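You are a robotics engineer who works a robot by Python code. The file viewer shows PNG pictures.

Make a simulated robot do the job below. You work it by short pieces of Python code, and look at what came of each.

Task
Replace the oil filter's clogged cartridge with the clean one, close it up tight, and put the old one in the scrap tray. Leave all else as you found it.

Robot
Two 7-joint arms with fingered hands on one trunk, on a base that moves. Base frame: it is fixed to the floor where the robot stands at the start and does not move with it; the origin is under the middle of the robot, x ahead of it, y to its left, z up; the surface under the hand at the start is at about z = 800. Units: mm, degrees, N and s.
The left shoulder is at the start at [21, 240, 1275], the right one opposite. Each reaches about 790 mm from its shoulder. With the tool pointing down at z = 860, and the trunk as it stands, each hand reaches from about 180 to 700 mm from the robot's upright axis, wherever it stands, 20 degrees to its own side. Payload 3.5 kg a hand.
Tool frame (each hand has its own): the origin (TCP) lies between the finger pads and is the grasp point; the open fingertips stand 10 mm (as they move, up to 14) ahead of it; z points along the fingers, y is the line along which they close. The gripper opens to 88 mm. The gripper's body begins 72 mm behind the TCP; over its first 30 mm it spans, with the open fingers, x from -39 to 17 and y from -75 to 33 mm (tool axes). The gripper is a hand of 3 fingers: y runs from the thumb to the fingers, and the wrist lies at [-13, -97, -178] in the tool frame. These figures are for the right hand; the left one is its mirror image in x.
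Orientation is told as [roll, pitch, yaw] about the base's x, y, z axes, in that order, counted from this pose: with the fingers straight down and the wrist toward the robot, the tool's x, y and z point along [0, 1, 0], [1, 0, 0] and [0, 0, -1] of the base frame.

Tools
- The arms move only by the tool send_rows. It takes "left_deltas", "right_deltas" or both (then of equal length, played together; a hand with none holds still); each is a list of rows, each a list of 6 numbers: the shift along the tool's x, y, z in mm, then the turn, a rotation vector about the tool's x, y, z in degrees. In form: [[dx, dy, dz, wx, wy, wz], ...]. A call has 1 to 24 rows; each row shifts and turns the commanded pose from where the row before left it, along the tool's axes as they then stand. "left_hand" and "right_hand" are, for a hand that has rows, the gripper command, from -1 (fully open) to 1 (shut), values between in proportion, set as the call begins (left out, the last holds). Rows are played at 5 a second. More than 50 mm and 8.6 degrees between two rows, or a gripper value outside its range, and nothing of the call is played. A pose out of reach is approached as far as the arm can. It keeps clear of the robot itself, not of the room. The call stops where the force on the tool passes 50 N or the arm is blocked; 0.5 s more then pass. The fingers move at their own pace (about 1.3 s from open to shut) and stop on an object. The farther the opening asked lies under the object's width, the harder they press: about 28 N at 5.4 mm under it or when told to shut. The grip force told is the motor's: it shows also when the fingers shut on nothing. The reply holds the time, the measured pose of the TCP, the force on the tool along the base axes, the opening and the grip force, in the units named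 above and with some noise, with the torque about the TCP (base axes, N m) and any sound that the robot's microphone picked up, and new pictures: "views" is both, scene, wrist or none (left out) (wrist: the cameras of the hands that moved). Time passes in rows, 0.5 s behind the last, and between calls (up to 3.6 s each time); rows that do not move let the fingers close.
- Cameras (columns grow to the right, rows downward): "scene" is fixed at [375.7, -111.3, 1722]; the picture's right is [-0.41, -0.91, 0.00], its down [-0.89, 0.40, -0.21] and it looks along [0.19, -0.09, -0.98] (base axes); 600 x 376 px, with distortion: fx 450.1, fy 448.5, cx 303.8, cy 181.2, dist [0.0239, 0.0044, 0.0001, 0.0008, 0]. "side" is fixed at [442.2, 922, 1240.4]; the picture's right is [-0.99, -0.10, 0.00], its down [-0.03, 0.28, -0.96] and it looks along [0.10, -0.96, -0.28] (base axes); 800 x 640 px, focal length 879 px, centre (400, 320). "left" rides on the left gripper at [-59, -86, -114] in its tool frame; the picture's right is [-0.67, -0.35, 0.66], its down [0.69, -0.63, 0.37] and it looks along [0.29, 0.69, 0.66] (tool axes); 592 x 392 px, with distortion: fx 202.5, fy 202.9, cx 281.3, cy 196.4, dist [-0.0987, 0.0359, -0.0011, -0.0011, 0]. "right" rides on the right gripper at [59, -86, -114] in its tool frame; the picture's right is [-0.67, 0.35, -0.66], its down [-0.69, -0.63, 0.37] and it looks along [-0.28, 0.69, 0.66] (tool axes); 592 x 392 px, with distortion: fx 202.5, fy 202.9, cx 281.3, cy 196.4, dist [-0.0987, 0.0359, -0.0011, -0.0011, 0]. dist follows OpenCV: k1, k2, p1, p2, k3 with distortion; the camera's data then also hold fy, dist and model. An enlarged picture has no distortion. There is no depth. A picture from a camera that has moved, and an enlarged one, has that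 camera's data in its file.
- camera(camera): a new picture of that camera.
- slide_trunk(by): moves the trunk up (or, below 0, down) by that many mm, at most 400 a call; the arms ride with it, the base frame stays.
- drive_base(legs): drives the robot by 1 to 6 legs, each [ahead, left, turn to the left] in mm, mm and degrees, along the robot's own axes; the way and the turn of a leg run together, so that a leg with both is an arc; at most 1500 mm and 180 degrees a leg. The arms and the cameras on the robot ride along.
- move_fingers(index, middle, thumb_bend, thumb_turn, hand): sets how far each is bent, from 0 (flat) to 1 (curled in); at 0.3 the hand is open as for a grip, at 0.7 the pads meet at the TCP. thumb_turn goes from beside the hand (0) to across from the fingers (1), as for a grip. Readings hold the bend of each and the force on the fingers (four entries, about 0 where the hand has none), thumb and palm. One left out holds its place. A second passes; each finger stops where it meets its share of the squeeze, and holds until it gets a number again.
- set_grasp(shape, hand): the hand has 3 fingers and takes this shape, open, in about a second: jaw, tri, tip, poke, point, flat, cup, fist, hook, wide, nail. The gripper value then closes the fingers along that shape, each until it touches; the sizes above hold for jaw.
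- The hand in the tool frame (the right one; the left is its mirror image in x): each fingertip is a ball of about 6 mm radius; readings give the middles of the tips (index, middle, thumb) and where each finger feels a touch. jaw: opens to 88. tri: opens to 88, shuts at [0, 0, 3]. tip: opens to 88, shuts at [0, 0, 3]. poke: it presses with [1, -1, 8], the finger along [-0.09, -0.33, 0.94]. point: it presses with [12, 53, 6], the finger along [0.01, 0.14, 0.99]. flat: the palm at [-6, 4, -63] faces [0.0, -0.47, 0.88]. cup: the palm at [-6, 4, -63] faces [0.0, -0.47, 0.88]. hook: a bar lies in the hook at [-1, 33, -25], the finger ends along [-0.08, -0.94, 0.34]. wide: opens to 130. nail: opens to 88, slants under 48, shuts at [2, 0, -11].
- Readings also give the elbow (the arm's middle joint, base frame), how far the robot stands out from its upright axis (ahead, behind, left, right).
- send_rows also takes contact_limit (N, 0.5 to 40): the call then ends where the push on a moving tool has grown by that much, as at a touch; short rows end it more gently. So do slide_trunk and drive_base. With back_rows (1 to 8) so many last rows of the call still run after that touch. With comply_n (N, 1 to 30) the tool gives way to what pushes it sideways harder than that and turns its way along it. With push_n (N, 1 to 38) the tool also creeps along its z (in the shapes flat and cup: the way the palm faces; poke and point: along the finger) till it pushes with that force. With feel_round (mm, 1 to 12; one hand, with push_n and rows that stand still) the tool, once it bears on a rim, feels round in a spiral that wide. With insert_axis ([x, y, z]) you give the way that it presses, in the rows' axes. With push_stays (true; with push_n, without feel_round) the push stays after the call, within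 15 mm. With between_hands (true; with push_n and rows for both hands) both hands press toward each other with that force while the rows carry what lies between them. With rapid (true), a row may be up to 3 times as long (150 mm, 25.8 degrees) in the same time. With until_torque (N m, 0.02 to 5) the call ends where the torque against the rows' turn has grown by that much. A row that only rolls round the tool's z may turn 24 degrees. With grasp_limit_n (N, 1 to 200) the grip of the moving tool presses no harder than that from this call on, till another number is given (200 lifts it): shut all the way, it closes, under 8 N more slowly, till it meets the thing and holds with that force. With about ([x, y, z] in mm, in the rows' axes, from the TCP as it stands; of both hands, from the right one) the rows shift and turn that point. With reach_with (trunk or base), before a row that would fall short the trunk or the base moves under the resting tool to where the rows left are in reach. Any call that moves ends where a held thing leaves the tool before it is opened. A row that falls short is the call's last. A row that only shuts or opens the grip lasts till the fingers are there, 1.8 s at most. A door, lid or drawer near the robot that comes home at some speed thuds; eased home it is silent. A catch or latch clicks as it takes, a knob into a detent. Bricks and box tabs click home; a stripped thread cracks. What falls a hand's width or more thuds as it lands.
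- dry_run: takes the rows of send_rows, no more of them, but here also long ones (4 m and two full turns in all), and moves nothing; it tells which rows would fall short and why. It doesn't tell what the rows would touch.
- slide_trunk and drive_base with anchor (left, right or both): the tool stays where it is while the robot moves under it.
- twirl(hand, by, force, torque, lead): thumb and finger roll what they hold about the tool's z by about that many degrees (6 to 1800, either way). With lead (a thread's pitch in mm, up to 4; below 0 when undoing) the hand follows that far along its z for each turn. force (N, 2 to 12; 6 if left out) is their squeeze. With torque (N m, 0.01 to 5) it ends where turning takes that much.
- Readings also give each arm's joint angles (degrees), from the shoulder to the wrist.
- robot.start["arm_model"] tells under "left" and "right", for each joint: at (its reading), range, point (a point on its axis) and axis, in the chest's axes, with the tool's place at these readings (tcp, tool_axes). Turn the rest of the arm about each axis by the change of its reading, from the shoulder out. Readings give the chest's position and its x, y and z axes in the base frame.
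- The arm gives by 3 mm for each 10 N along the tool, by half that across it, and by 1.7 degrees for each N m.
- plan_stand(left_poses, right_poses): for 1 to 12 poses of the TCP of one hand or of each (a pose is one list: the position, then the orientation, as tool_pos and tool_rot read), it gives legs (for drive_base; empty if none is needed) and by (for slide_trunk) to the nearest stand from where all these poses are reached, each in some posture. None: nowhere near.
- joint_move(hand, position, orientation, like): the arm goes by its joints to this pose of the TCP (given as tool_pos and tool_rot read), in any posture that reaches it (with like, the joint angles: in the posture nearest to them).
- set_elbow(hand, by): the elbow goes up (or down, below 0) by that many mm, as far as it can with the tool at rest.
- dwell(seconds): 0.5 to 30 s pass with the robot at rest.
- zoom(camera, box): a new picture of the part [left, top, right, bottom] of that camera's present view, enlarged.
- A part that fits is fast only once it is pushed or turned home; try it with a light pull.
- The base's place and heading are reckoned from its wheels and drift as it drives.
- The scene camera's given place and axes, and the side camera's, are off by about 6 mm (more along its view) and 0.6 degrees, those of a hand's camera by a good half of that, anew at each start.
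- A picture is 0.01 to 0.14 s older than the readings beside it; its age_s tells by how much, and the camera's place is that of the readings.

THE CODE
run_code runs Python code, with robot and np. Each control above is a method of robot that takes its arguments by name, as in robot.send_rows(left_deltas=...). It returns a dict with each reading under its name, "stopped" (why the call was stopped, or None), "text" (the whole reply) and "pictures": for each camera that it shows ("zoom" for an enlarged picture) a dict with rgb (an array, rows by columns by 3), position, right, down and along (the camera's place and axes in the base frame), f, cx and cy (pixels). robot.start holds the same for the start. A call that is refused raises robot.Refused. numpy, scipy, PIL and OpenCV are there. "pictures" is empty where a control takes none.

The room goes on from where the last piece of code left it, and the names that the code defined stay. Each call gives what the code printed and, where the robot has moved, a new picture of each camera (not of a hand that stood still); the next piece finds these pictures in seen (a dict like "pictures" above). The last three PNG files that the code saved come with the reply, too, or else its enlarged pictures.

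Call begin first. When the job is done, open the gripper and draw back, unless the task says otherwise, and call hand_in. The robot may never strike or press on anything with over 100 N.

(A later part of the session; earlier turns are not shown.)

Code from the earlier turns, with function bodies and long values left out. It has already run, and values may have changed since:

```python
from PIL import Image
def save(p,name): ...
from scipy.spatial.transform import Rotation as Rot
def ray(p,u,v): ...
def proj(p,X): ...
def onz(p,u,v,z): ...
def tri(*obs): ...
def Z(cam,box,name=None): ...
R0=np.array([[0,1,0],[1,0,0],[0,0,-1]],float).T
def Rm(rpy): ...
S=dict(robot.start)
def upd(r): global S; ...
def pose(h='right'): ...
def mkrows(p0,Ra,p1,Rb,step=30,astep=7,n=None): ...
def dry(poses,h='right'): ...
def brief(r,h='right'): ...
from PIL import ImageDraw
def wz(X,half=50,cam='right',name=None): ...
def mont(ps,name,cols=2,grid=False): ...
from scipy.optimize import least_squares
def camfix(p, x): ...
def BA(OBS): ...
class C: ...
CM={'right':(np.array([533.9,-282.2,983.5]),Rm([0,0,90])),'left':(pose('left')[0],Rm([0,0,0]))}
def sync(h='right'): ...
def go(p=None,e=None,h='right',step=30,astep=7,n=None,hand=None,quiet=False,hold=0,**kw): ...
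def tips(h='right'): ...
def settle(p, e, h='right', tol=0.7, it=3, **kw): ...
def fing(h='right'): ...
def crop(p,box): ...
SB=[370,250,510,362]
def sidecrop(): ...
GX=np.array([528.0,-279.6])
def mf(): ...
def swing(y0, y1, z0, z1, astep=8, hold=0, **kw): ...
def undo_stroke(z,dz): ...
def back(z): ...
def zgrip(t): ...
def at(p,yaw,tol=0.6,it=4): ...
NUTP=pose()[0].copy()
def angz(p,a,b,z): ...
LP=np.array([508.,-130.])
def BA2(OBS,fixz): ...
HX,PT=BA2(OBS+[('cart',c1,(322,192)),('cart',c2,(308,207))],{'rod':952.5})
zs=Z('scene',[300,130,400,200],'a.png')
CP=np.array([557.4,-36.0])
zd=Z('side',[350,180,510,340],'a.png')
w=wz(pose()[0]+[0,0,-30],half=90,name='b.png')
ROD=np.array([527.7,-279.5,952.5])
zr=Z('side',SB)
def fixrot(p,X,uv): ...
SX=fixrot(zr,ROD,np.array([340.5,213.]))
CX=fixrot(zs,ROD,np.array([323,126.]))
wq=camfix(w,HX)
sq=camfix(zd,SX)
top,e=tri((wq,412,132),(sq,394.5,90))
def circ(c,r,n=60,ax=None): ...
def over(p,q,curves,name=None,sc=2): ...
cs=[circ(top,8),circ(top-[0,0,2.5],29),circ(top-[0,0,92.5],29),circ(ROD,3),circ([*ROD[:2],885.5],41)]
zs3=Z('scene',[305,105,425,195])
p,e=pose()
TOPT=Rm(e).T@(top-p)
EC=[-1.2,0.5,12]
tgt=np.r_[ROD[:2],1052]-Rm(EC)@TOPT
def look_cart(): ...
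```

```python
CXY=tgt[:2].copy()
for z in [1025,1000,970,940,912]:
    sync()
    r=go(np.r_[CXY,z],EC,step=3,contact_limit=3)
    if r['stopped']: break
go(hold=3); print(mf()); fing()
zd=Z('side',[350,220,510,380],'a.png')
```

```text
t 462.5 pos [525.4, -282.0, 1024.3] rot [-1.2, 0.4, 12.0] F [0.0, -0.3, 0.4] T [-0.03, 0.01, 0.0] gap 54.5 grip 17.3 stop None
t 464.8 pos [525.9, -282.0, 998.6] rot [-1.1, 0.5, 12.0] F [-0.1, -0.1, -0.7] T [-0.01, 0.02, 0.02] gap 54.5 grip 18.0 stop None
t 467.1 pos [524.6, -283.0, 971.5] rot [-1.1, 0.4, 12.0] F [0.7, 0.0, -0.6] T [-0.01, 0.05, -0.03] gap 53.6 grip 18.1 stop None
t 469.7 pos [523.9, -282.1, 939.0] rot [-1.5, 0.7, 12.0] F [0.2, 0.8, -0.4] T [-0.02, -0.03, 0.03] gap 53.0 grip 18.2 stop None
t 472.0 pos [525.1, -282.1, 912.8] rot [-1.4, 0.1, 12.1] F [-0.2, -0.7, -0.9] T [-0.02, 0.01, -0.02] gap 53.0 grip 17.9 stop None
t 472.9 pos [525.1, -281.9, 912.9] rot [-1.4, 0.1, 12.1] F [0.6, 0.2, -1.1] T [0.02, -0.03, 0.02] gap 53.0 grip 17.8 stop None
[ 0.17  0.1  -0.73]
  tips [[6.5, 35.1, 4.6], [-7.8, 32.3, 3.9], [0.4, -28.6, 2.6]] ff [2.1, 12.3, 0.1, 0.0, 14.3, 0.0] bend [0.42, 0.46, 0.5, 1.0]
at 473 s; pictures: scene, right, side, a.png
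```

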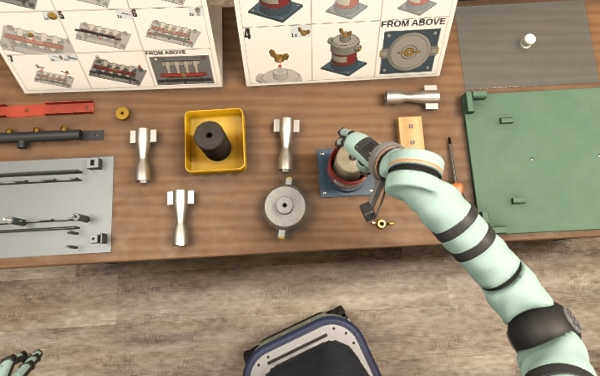

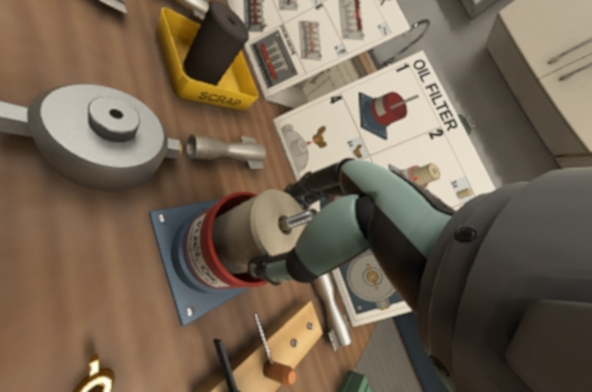

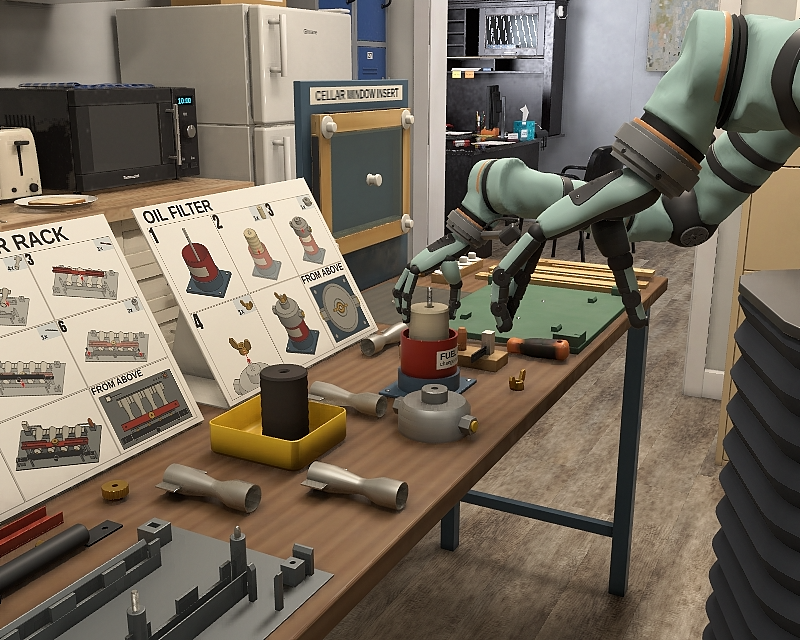

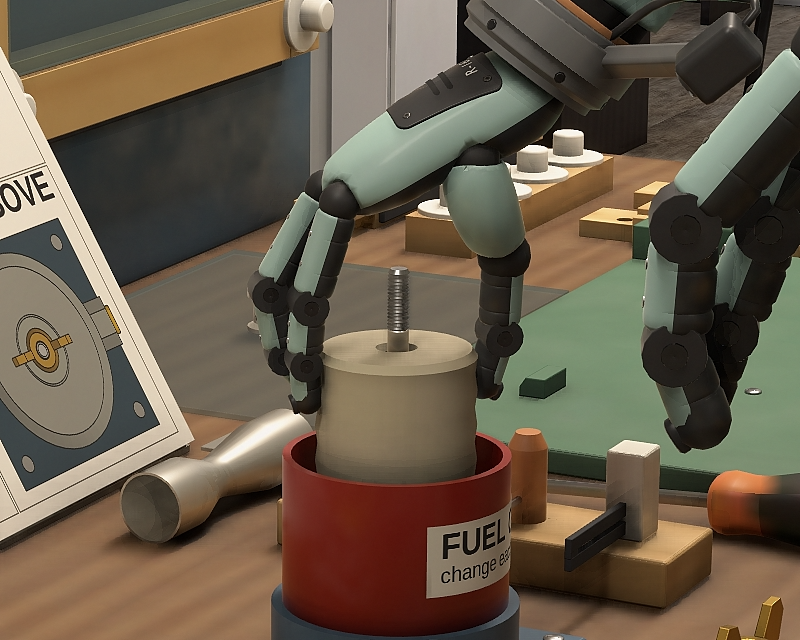

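```python
sync()
r=go(np.r_[CXY,893],EC,step=1.5,contact_limit=3)
go(hold=3); print(mf(),S['right_touch']); fing()
z1=Z('side',SB)
go(hand=-0.9,hold=4)
sync(); go(CM['right'][0]+[0,0,30],step=6,quiet=True)
go([*CXY,1000],[0,0,12],step=20,quiet=True)
go([*LP,990],[0,0,30],step=25,quiet=True)
z2=Z('side',SB); mont([z1,z2],'a.png')
go([*LP,915],[0,0,10],step=25,hold=2)
l1=wz([*LP,857],half=75)
go([*LP,915],[0,0,65],step=25,hold=2)
l2=wz([*LP,857],half=75); mont([l1,l2],'b.png')
```

```text
t 476.0 pos [526.8, -282.7, 898.1] rot [-1.0, 0.6, 12.0] F [-0.3, 0.6, 1.5] T [0.03, -0.04, 0.01] gap 52.3 grip 17.8 stop stopped in row 13 (right hand): the force on the tool changed by as much as was asked; the commanded pose now lies on the row's line, as far along as the tool got
t 476.9 pos [526.3, -282.6, 898.0] rot [-1.0, 0.6, 12.0] F [-0.2, -0.5, 0.9] T [-0.02, -0.05, 0.02] gap 52.3 grip 18.2 stop None
[0.27 0.53 0.55] [[5.7, 30.4, 5.2], [-5.2, 29.0, 4.4], [0.6, -25.3, 3.5]]
  tips [[6.5, 35.1, 4.6], [-7.8, 32.3, 3.9], [0.9, -29.4, 2.7]] ff [2.2, 12.4, 0.0, 0.0, 14.1, 0.0] bend [0.42, 0.46, 0.5, 1.0]
t 479.1 pos [526.3, -282.8, 897.7] rot [-1.0, 0.6, 12.0] F [-0.1, -0.2, -0.2] T [0.0, -0.03, -0.01] gap 82.2 grip 0.1 stop None
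t 484.8 pos [510.7, -126.9, 913.3] rot [-0.3, 0.4, 9.7] F [0.1, 0.0, -0.5] T [-0.01, 0.0, 0.02] gap 82.2 grip 0.0 stop None
t 486.9 pos [508.7, -129.2, 914.0] rot [-0.3, 0.3, 64.9] F [0.2, 0.3, 0.8] T [0.01, 0.0, 0.0] gap 82.2 grip 0.1 stop None
at 487 s; pictures: scene, right, side, a.png, b.png
```

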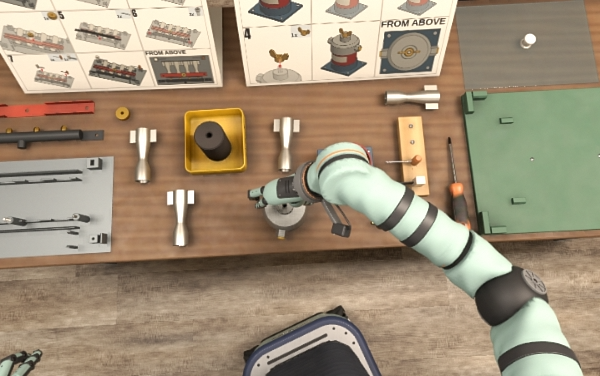

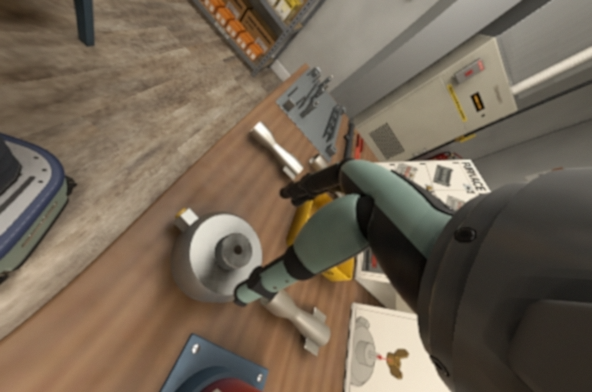

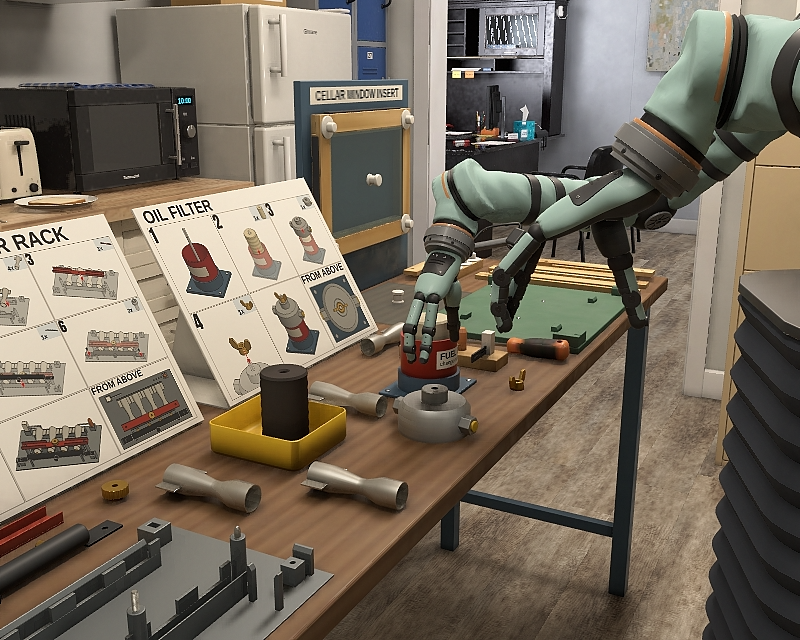

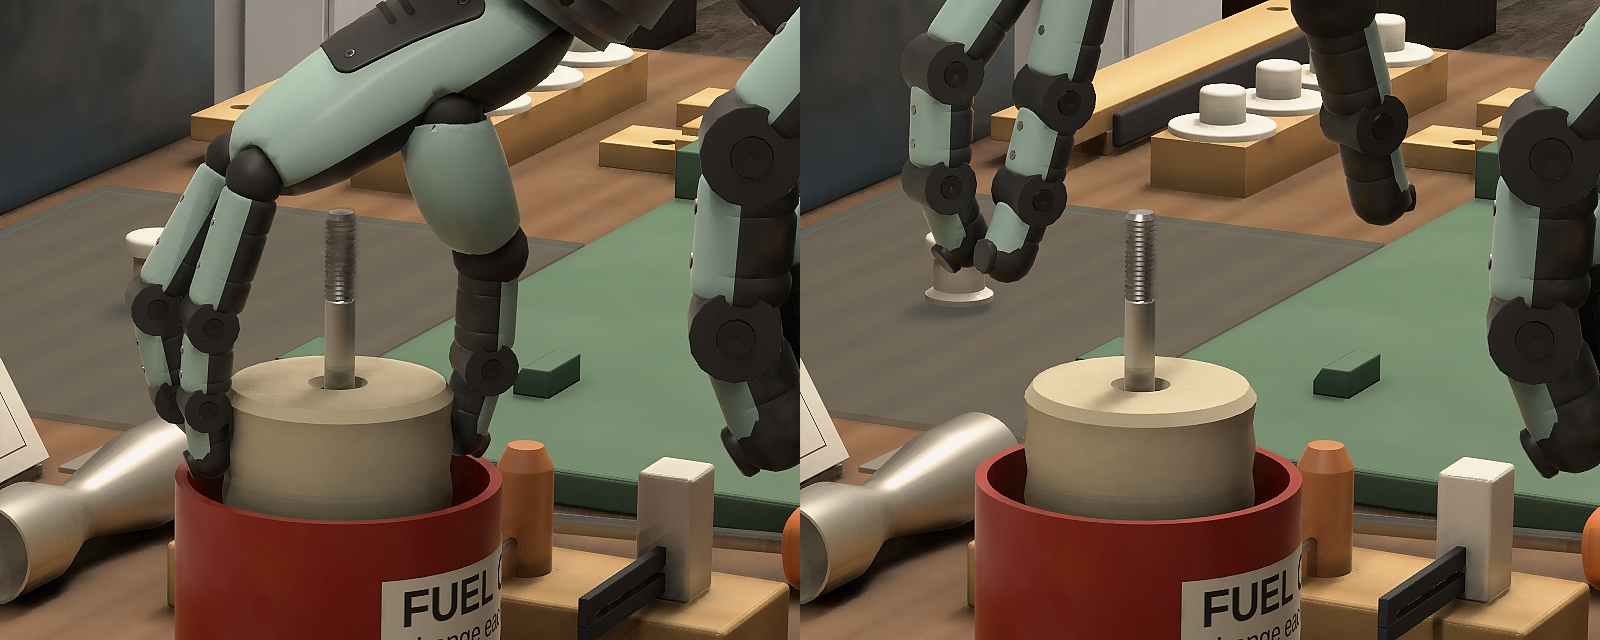

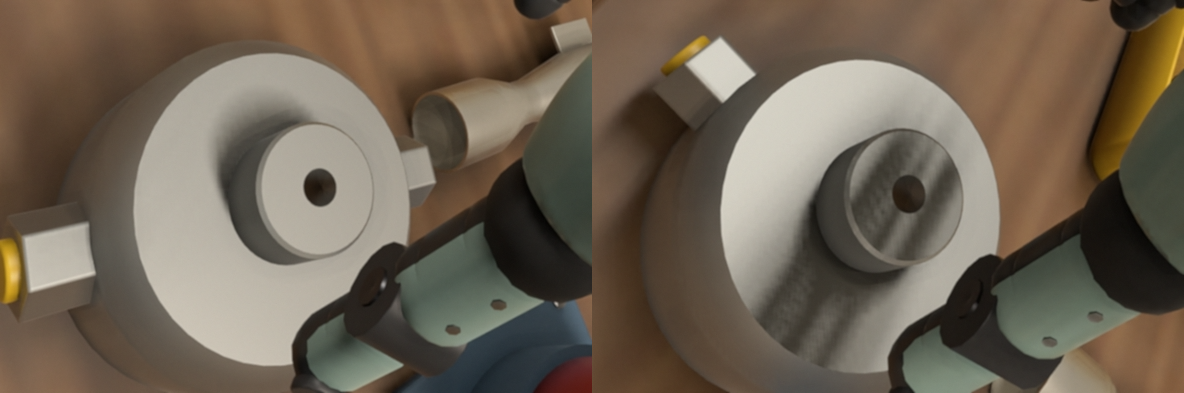

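```python
LH,e=tri((camfix(l1,HX),320,187),(camfix(l2,HX),316,193)); print(LH,e)
print(angz(camfix(l1,HX),(58,252),(418,167),829))
go([*LH[:2],885],[0,0,60],hand=-0.4,step=15)
at(np.r_[LH[:2],868],60,tol=1,it=1)
go(np.r_[LH[:2],854],step=3,contact_limit=3)
at(np.r_[LH[:2],854],60,tol=0.8,it=2)
go(hand=1,hold=8,grasp_limit_n=20); fing(); print(mf(),S['right_touch'])
go(CM['right'][0]+[0,0,15],step=4,hold=2); print(mf()); fing()
w=wz(pose()[0]+[0,0,-10],half=80,name='b.png')
zd=Z('side',[370,340,510,452],'a.png')
```

```text
[ 509.1 -131.5  858.2] [0.0, 0.0]
147.69599629330233
t 487.9 pos [508.5, -131.2, 884.0] rot [0.1, 0.5, 60.0] F [0.1, -0.5, 0.2] T [0.0, -0.01, 0.02] gap 62.1 grip 0.1 stop None
at [ 509.6 -133.   868. ] [ 0.1  0.2 59.9]
t 490.7 pos [509.5, -130.7, 853.1] rot [0.1, 0.3, 59.9] F [0.5, 0.3, 0.1] T [-0.01, -0.01, 0.0] gap 60.8 grip 0.0 stop None
at [ 510.  -131.7  853. ] [ 0.2  0.4 60. ]
t 495.9 pos [509.8, -131.9, 852.7] rot [0.1, 0.4, 60.0] F [0.8, -0.8, 0.9] T [0.01, -0.03, 0.02] gap 25.0 grip 19.3 stop None
  tips [[6.9, 17.7, 2.8], [-7.1, 17.3, 3.4], [1.1, -21.4, 2.6]] ff [7.6, 9.1, 0.1, 0.0, 17.0, 0.1] bend [0.59, 0.59, 0.56, 1.0]
[ 0.06 -0.16  0.21] [[5.5, 14.4, 3.1], [-5.9, 15.3, 3.5], [0.4, -17.5, 2.8]]
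t 497.2 pos [510.2, -131.6, 869.0] rot [0.2, 0.4, 60.0] F [-0.3, -1.1, -3.9] T [0.02, 0.01, 0.02] gap 23.1 grip 20.6 stop None
[-0.45 -0.11 -3.76]
  tips [[6.9, 17.7, 2.8], [-6.7, 18.4, 4.0], [1.1, -21.4, 2.6]] ff [9.3, 9.6, 0.0, 0.0, 17.6, 0.0] bend [0.59, 0.59, 0.56, 1.0]
at 497 s; pictures: scene, right, side, b.png, a.png
```

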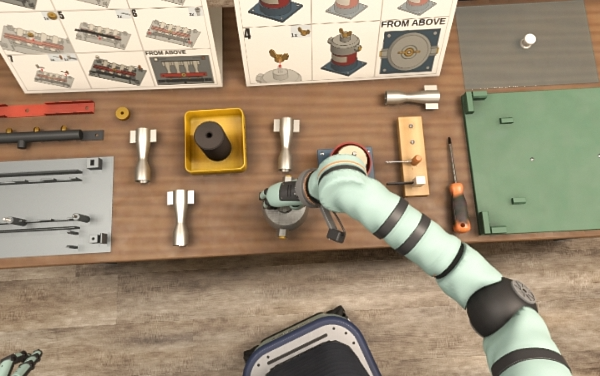

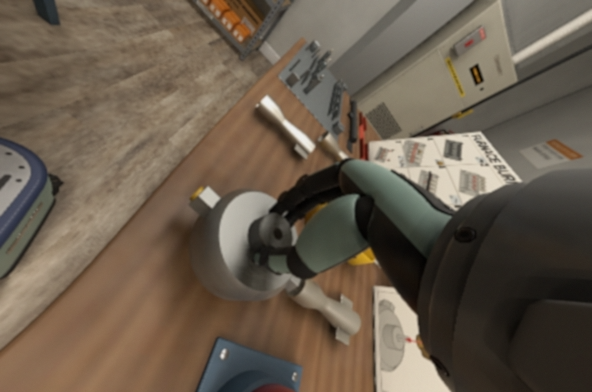

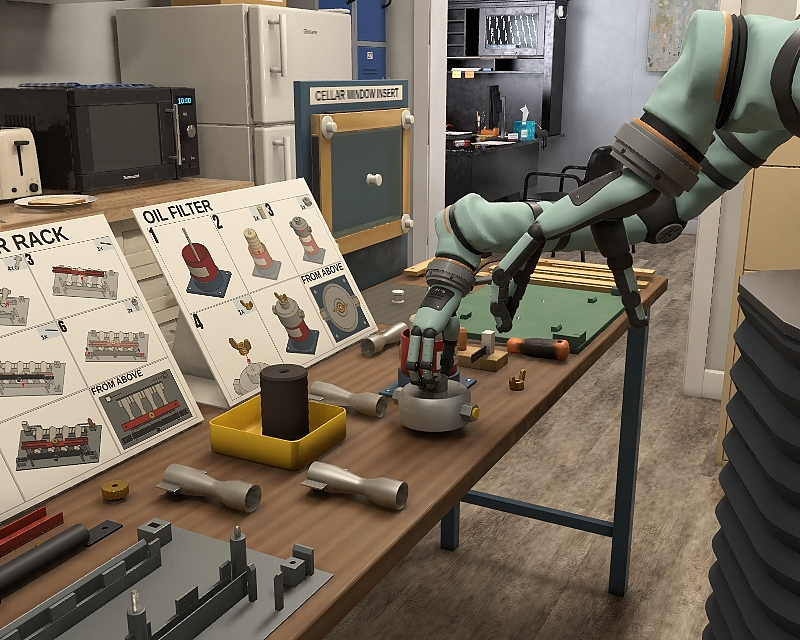

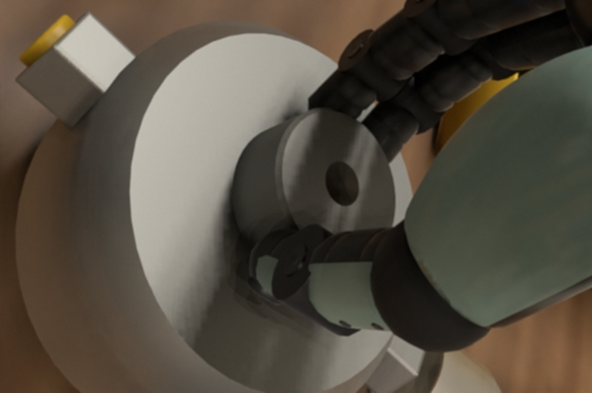

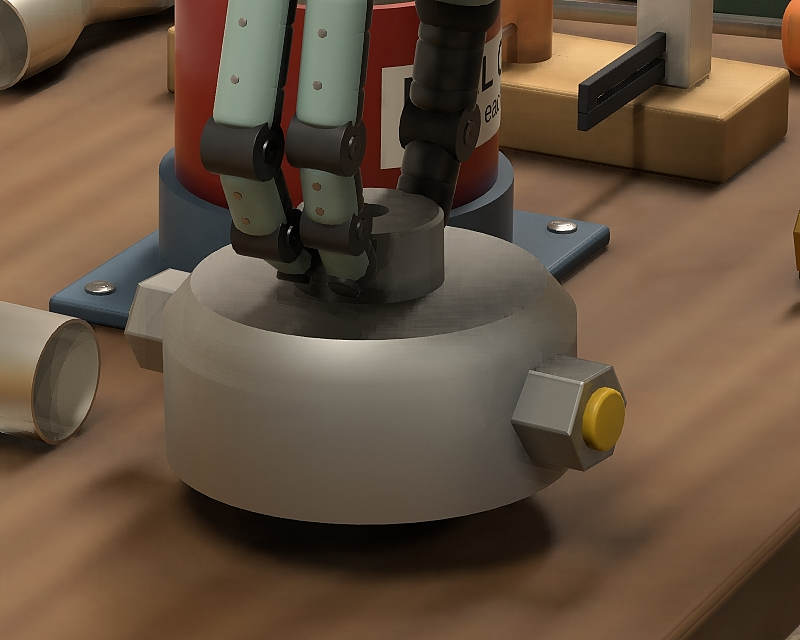

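```python
go([*LH[:2],1025],[0,0,30],step=25,quiet=True)
go([*ROD[:2],1025],[0,0,-19],step=20,astep=6,quiet=True)
go([*ROD[:2],1015],step=5,hold=2); fing()
w=wz(pose()[0]+[0,0,-10],half=80,name='b.png')
zd=Z('side',[365,205,505,317],'a.png')
zs3=Z('scene',[305,105,425,195],'c.png')
```

```text
t 502.7 pos [526.7, -278.8, 1015.0] rot [0.0, -0.1, -18.9] F [0.4, -0.8, -3.3] T [0.0, -0.01, -0.01] gap 22.6 grip 20.1 stop None
  tips [[7.1, 16.7, 2.7], [-6.7, 18.4, 4.0], [1.1, -21.4, 2.6]] ff [8.7, 9.8, 0.0, 0.1, 17.4, 0.0] bend [0.6, 0.59, 0.56, 1.0]
at 503 s; pictures: scene, right, side, b.png, a.png, c.png
```

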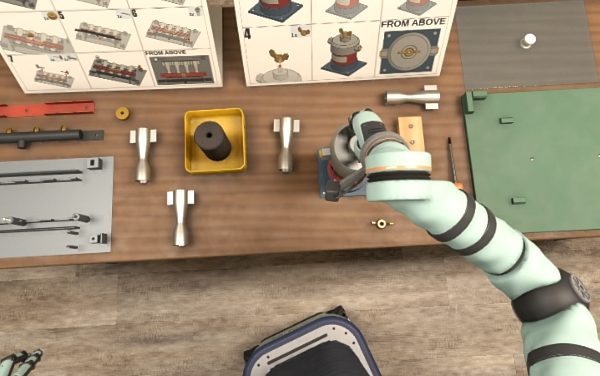

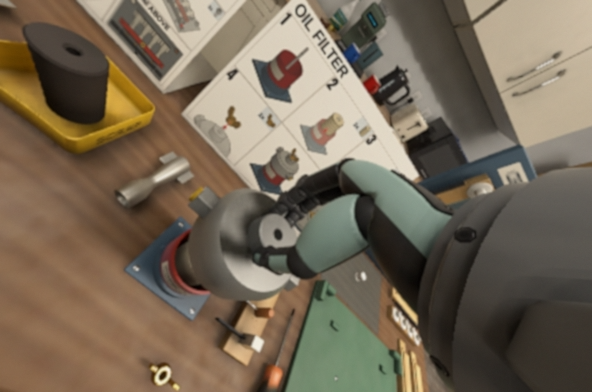

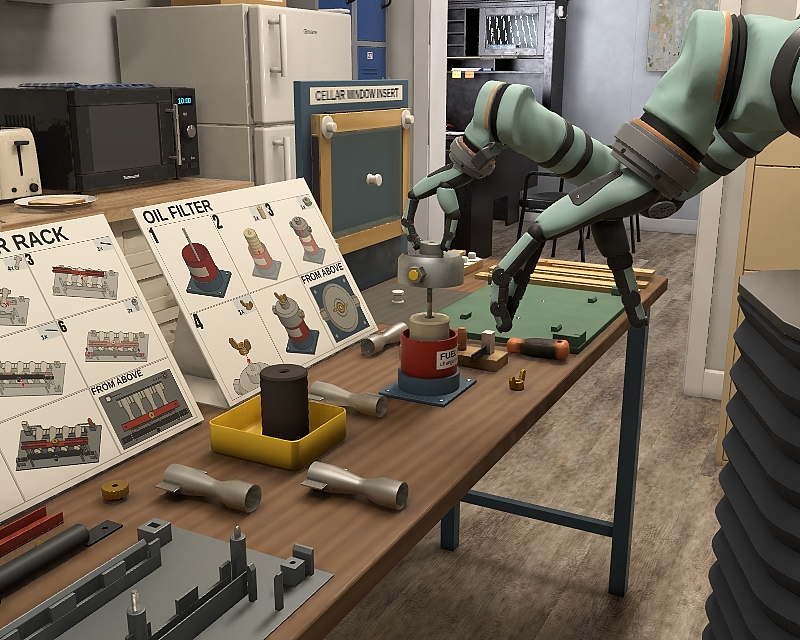

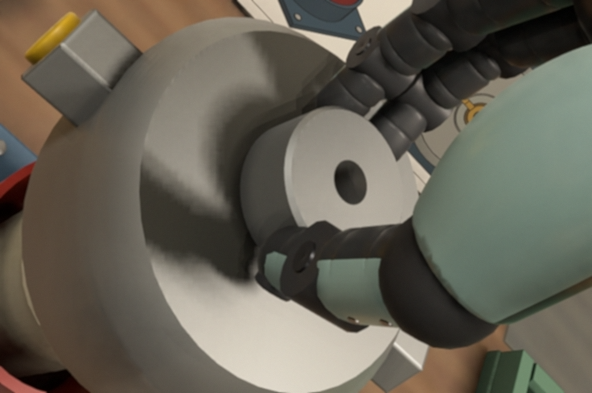

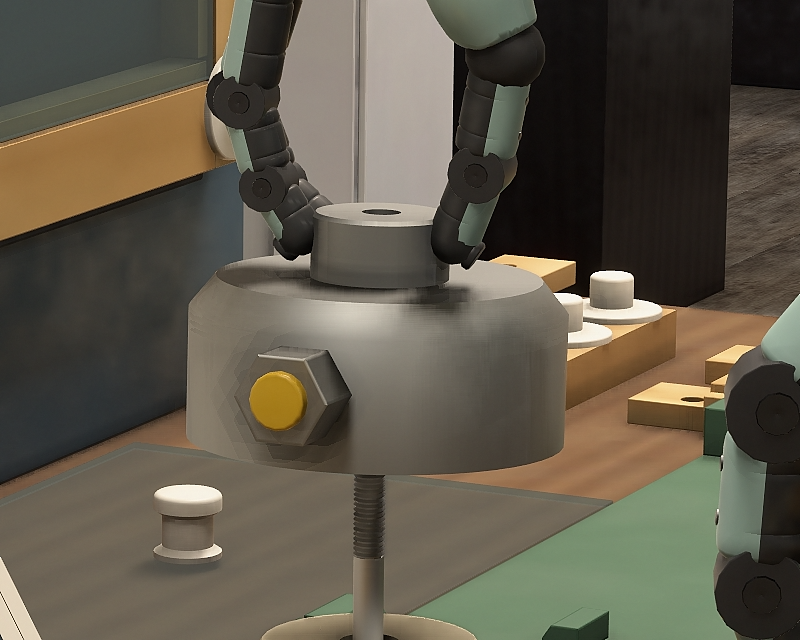

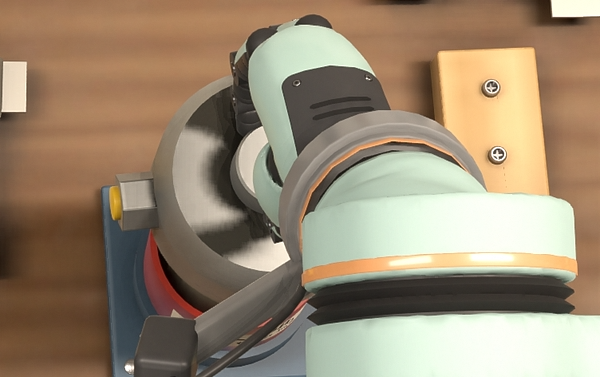

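```python
wq=camfix(w,HX); sq=camfix(zd,SX)
hole,e=tri((wq,350.5,182),(sq,381,211.5)); print(hole,e,pose(), proj(sq,[*ROD[:2],hole[2]]))
p,e=pose(); HT=Rm(e).T@(hole-p); print(HT)
def lidcs(h): return [circ(h,4.8),circ(h,16),circ(h-[0,0,15],40),circ(h-[0,0,57.5],46),circ(ROD,3),circ([*ROD[:2],885.5],41)]
over(w,wq,lidcs(hole),'a.png'); over(zd,sq,lidcs(hole),'b.png',1); over(zs3,camfix(zs3,CX),lidcs(hole),'c.png')
```

```text
[ 525.7 -281.3 1016.9] [0.3, 0.3] (array([ 526.7, -278.8, 1015. ]), array([  0. ,  -0.1, -18.9])) [371.47 211.91]
[-2.69 -0.13 -1.9 ]
at 503 s; pictures: a.png, b.png, c.png
```

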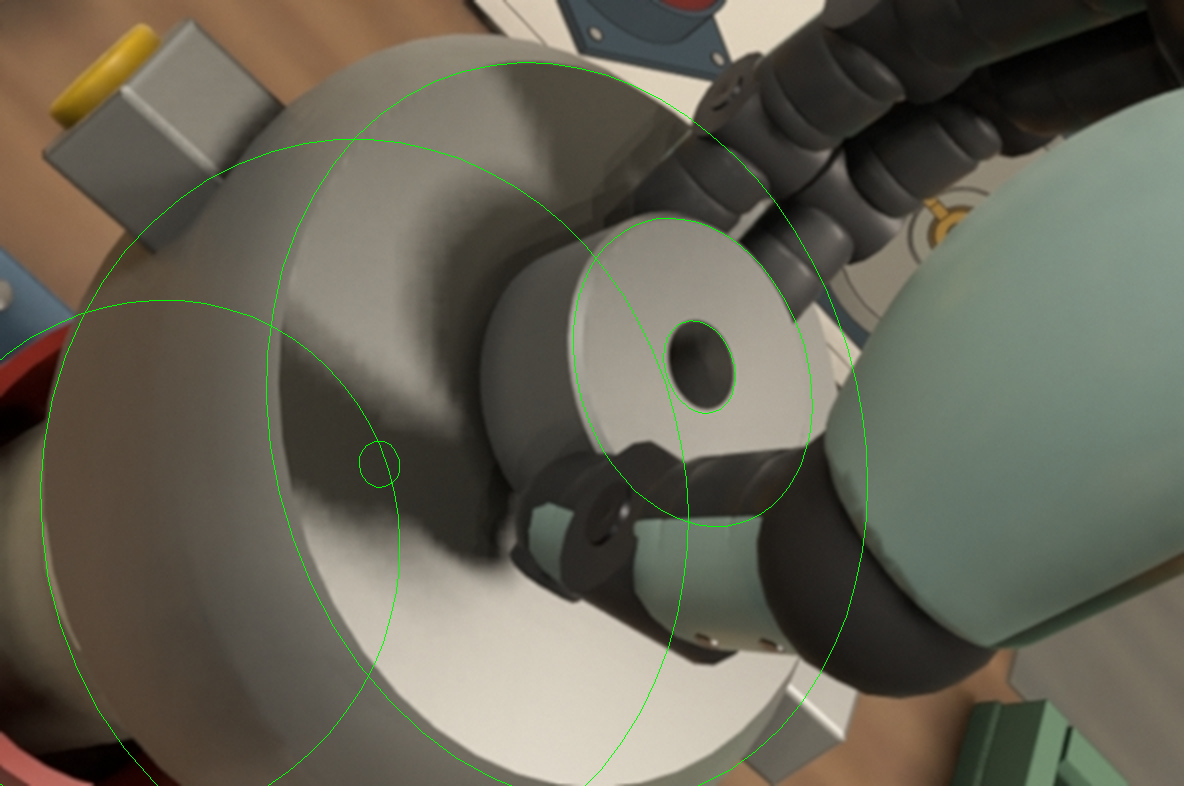

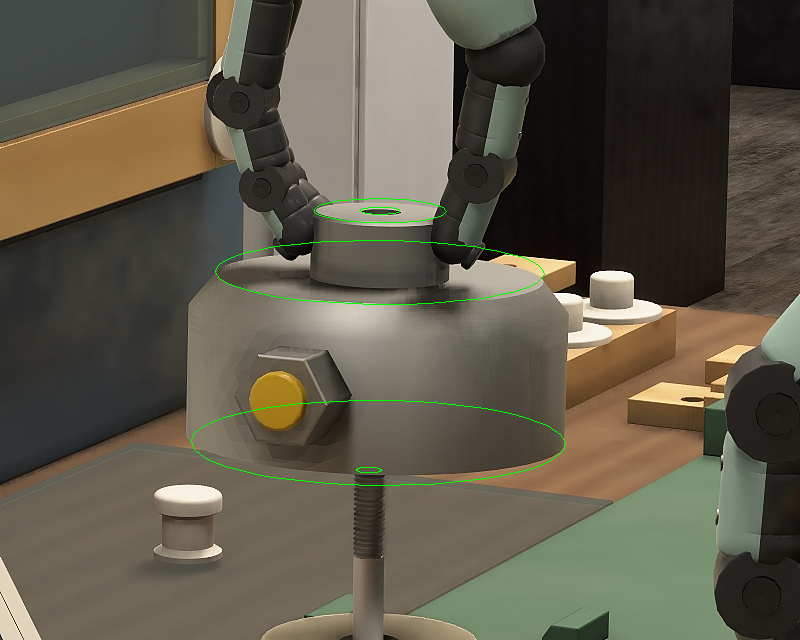

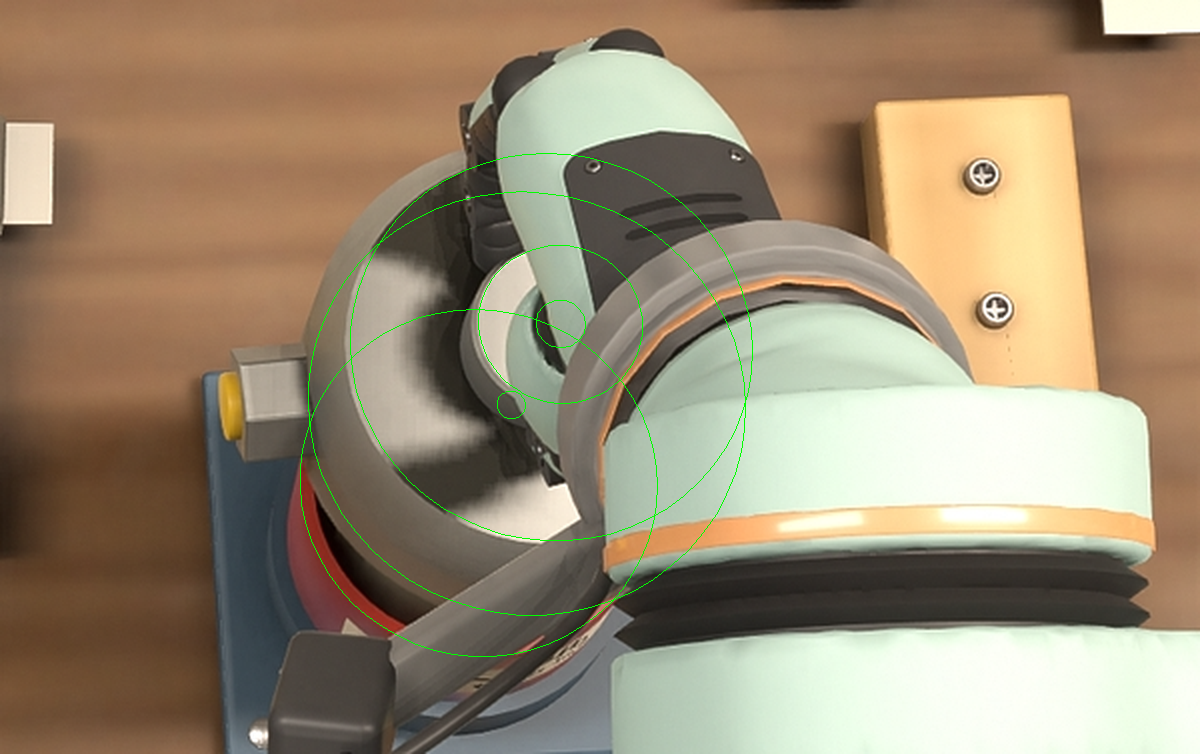

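```python
RL=Rot.from_euler('xy',[-1.8,0.6],degrees=True).as_matrix()@Rm(pose()[1])
EL=list(Rot.from_matrix(RL@R0.T).as_euler('xyz',degrees=True)); print(EL)
tgt=np.r_[ROD[:2],990]-RL@HT
at(tgt,EL,tol=0.7,it=3)
p,e=pose(); h=p+Rm(e)@HT; print(h)
zd=Z('side',[365,225,505,337]); over(zd,camfix(zd,SX),lidcs(h),'a.png',1)
sync()
r=go(np.r_[tgt[:2],958],EL,step=1.5,contact_limit=2.5)
go(hold=3); print(mf()); fing()
w=wz(pose()[0],half=50,name='b.png')
zd=Z('side',SB,'c.png')
```

```text
[np.float64(-1.8972776260500186), np.float64(-0.11522782453660074), np.float64(-18.887010537837373)]
at [ 527.2 -277.1  987.9] [ -2.3   0.  -18.9]
[ 526.23 -279.53  989.91]
t 510.3 pos [529.3, -278.3, 959.9] rot [-1.9, 0.0, -19.0] F [-2.3, -0.7, -3.2] T [-0.01, 0.02, -0.01] gap 22.5 grip 20.2 stop stopped in row 20 (right hand): the force on the tool changed by as much as was asked; the commanded pose now lies on the row's line, as far along as the tool got
t 511.1 pos [529.6, -278.4, 959.9] rot [-1.9, 0.0, -19.0] F [-2.7, -1.5, -4.5] T [0.01, -0.02, 0.01] gap 22.1 grip 20.2 stop None
[-2.93 -0.73 -4.04]
  tips [[8.2, 17.0, 2.9], [-8.7, 18.7, 4.7], [0.3, -21.5, 1.6]] ff [6.5, 9.2, 0.0, 0.1, 18.3, 0.0] bend [0.6, 0.59, 0.56, 1.0]
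at 511 s; pictures: scene, right, side, a.png, b.png, c.png
```

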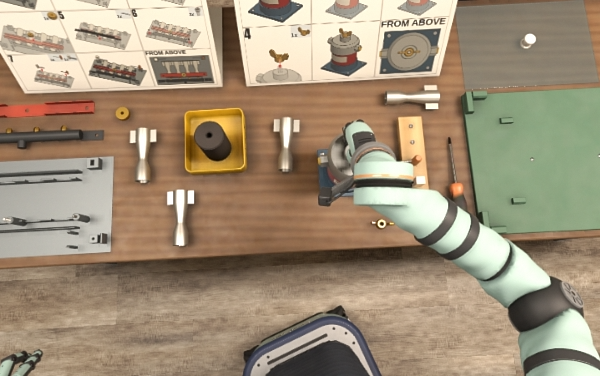

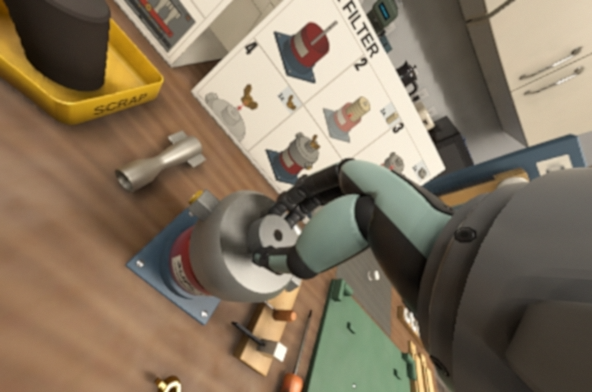

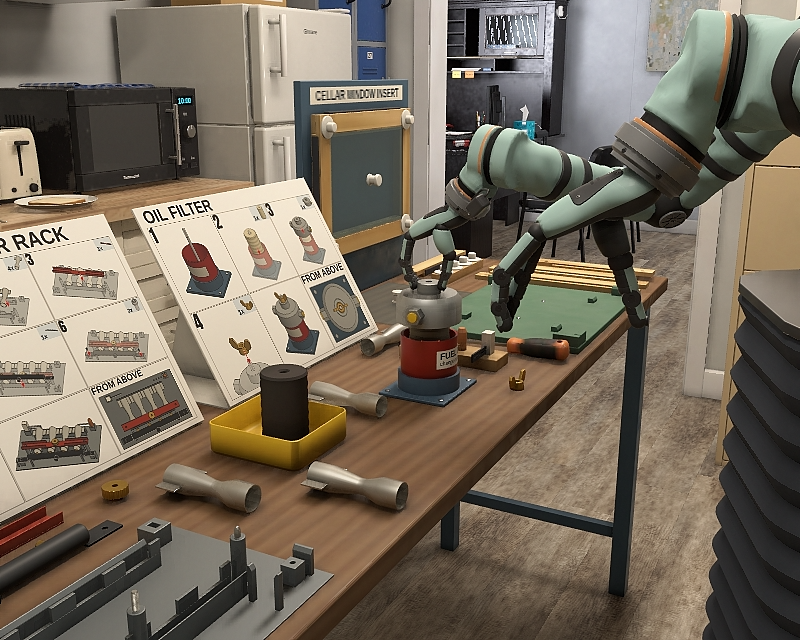

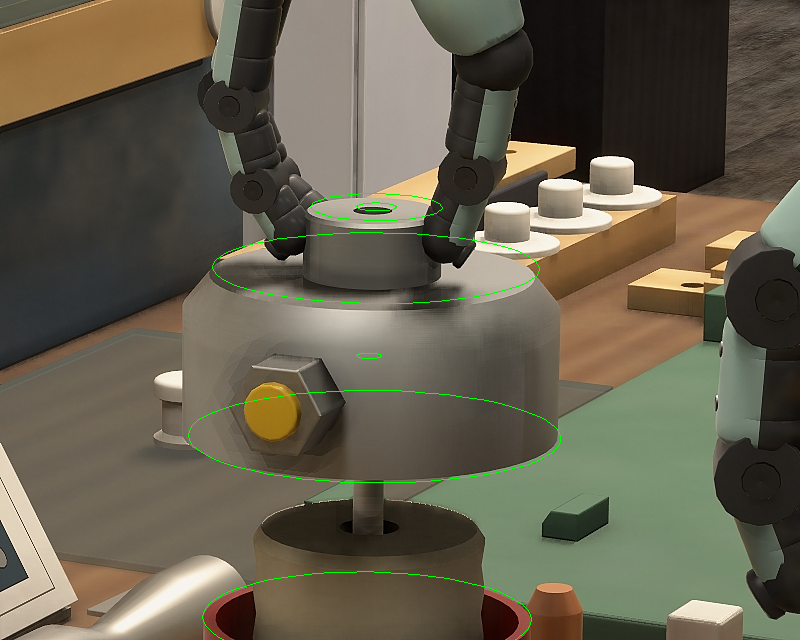

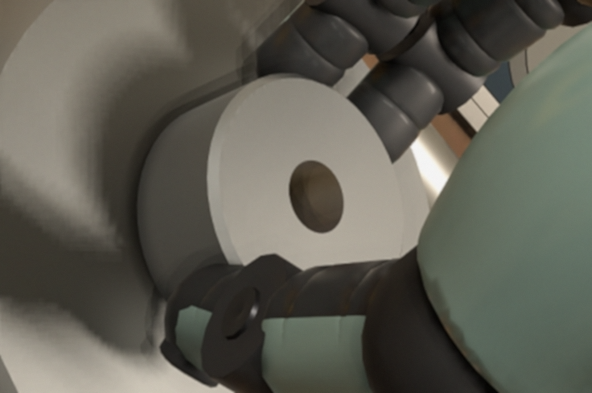

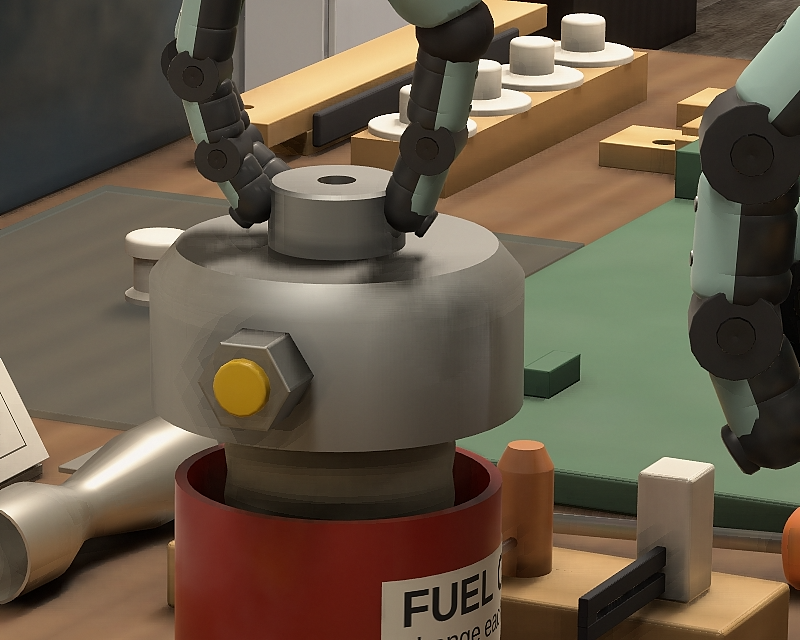

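```python
for k in range(6):
    f=mf(); sync(); p=pose()[0]
    xy=p[:2]+np.clip(f[:2]*0.4,-1.2,1.2)
    zt=max(p[2]-10,929)
    r=go(np.r_[xy,zt],EL,step=1.5,contact_limit=5)
    go(hold=3,quiet=True); print(mf(),pose()[0])
    if mf()[2]>-1.0: break
fing()
w=wz(pose()[0],half=50,name='b.png')
zd=Z('side',SB,'c.png')
```

```text
t 513.0 pos [530.0, -276.3, 951.2] rot [-1.9, -0.4, -18.4] F [-1.6, -0.2, -2.9] T [-0.03, 0.01, -0.03] gap 22.5 grip 20.4 stop None
[-1.06 -0.6  -3.75] [ 529.9 -276.3  951.2]
t 515.6 pos [530.7, -276.1, 942.0] rot [-1.8, -0.4, -18.8] F [-0.1, 0.7, -4.9] T [0.03, 0.03, 0.02] gap 22.4 grip 20.1 stop None
[-0.16 -0.04 -3.93] [ 530.7 -276.1  942.1]
t 518.6 pos [528.3, -278.8, 932.5] rot [-1.8, 0.1, -18.9] F [0.1, -0.7, -1.9] T [-0.04, -0.07, -0.02] gap 22.4 grip 20.1 stop stopped in row 7 (right hand): the force on the tool changed by as much as was asked; the commanded pose now lies on the row's line, as far along as the tool got
[-0.17 -0.75 -1.58] [ 528.3 -278.7  932.5]
t 520.7 pos [528.4, -278.3, 933.1] rot [-2.2, 0.0, -18.7] F [-0.3, -0.8, -2.4] T [-0.03, -0.06, 0.0] gap 22.6 grip 20.2 stop stopped in row 3 (right hand): the force on the tool changed by as much as was asked; the commanded pose now lies on the row's line, as far along as the tool got
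[-0.07  0.33 -2.69] [ 528.3 -278.3  933.1]
t 522.8 pos [528.0, -278.0, 933.0] rot [-2.2, -0.1, -18.8] F [0.1, -0.5, -0.8] T [-0.02, -0.06, -0.03] gap 22.0 grip 19.6 stop stopped in row 3 (right hand): the force on the tool changed by as much as was asked; the commanded pose now lies on the row's line, as far along as the tool got
[ 0.04  0.5  -0.93] [ 528.  -278.1  932.9]
  tips [[5.8, 17.0, 3.2], [-7.4, 18.3, 3.8], [0.4, -21.2, 1.4]] ff [9.1, 11.8, 0.1, 0.1, 19.7, 0.0] bend [0.6, 0.59, 0.56, 1.0]
at 524 s; pictures: scene, right, side, b.png, c.png
```

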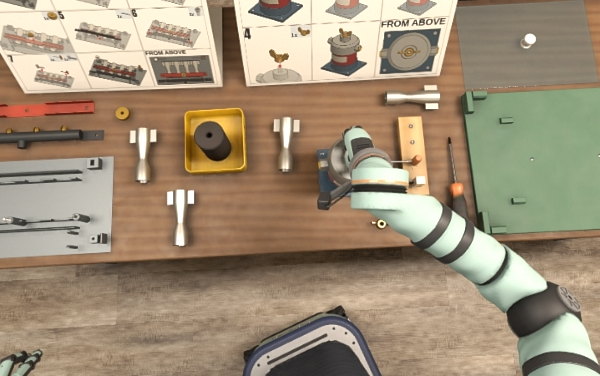

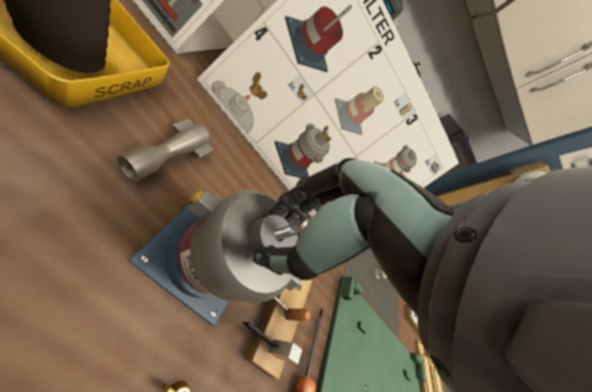

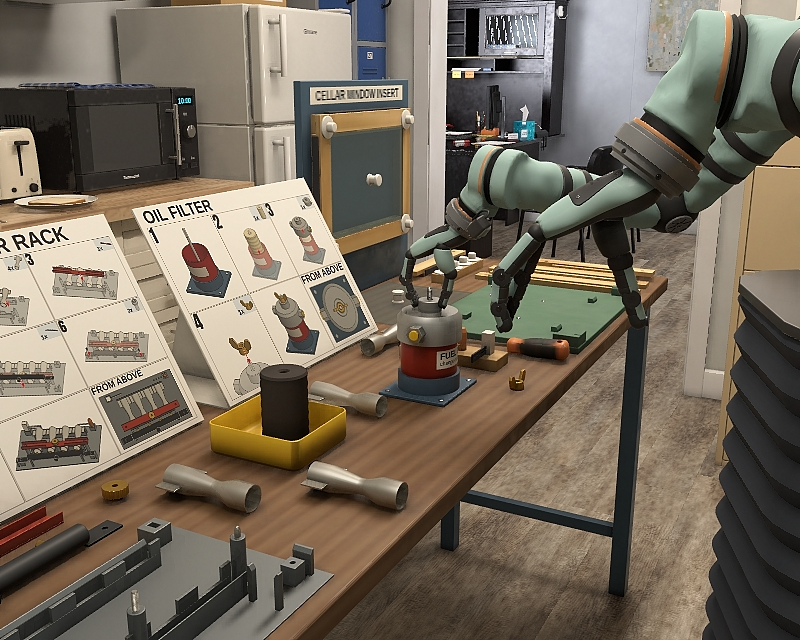

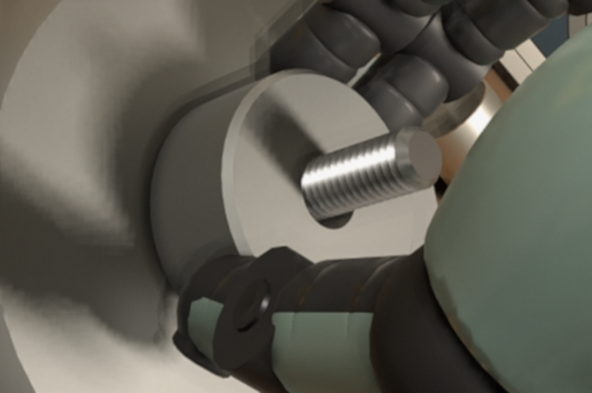

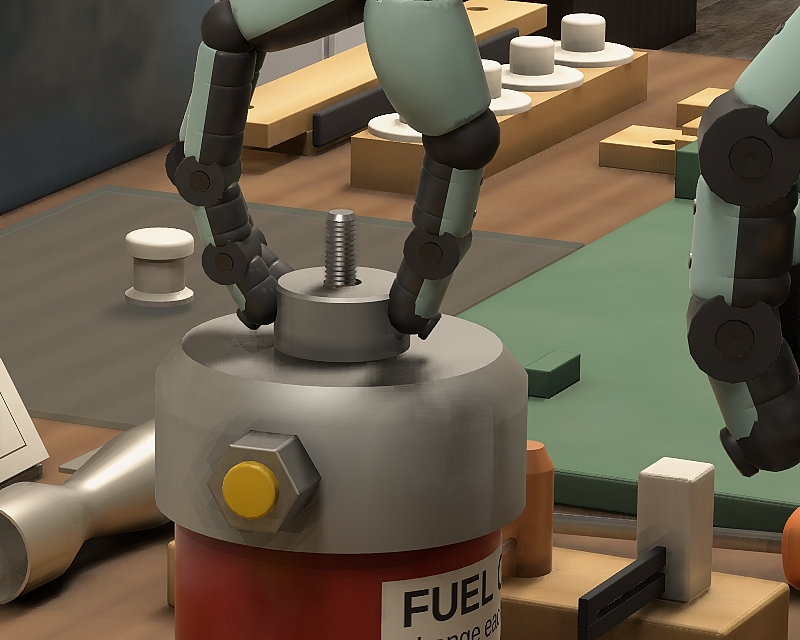

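```python
sync(); p,e=pose()
go(p,Rot.from_euler('z',-5,degrees=True).as_matrix()@Rm(e),n=4,hold=2)
go(hand=-0.3,hold=4)
sync(); go(CM['right'][0]+[0,0,50],step=10,quiet=True)
zd=Z('side',SB,'a.png')
go([*NUTP[:2],985],[0,0,-21.6],step=25,quiet=True)
go([*NUTP[:2],850],[0,0,-50],step=25,hold=2,hand=-0.2)
n1=wz([*NUTP[:2],812])
go([*NUTP[:2],850],[0,0,5],step=25,hold=2)
n2=wz([*NUTP[:2],812]); mont([n1,n2],'b.png')
```

```text
t 525.1 pos [529.9, -277.6, 934.4] rot [-2.0, -0.1, -24.0] F [0.4, 0.2, -1.8] T [0.01, -0.07, 0.04] gap 22.5 grip 19.7 stop None
t 527.3 pos [529.5, -277.8, 934.0] rot [-2.0, 0.0, -24.0] F [0.2, 0.2, 0.0] T [0.04, 0.01, -0.03] gap 57.2 grip 0.1 stop None
t 533.2 pos [401.6, -298.2, 846.0] rot [0.0, -0.4, -49.9] F [0.2, 0.5, -0.3] T [-0.03, 0.0, -0.02] gap 52.1 grip 0.1 stop None
t 535.9 pos [398.4, -296.9, 846.3] rot [-0.2, -0.3, 4.8] F [-0.1, -0.4, -0.4] T [0.01, 0.0, 0.04] gap 52.1 grip 0.0 stop None
at 536 s; pictures: scene, right, side, a.png, b.png
```

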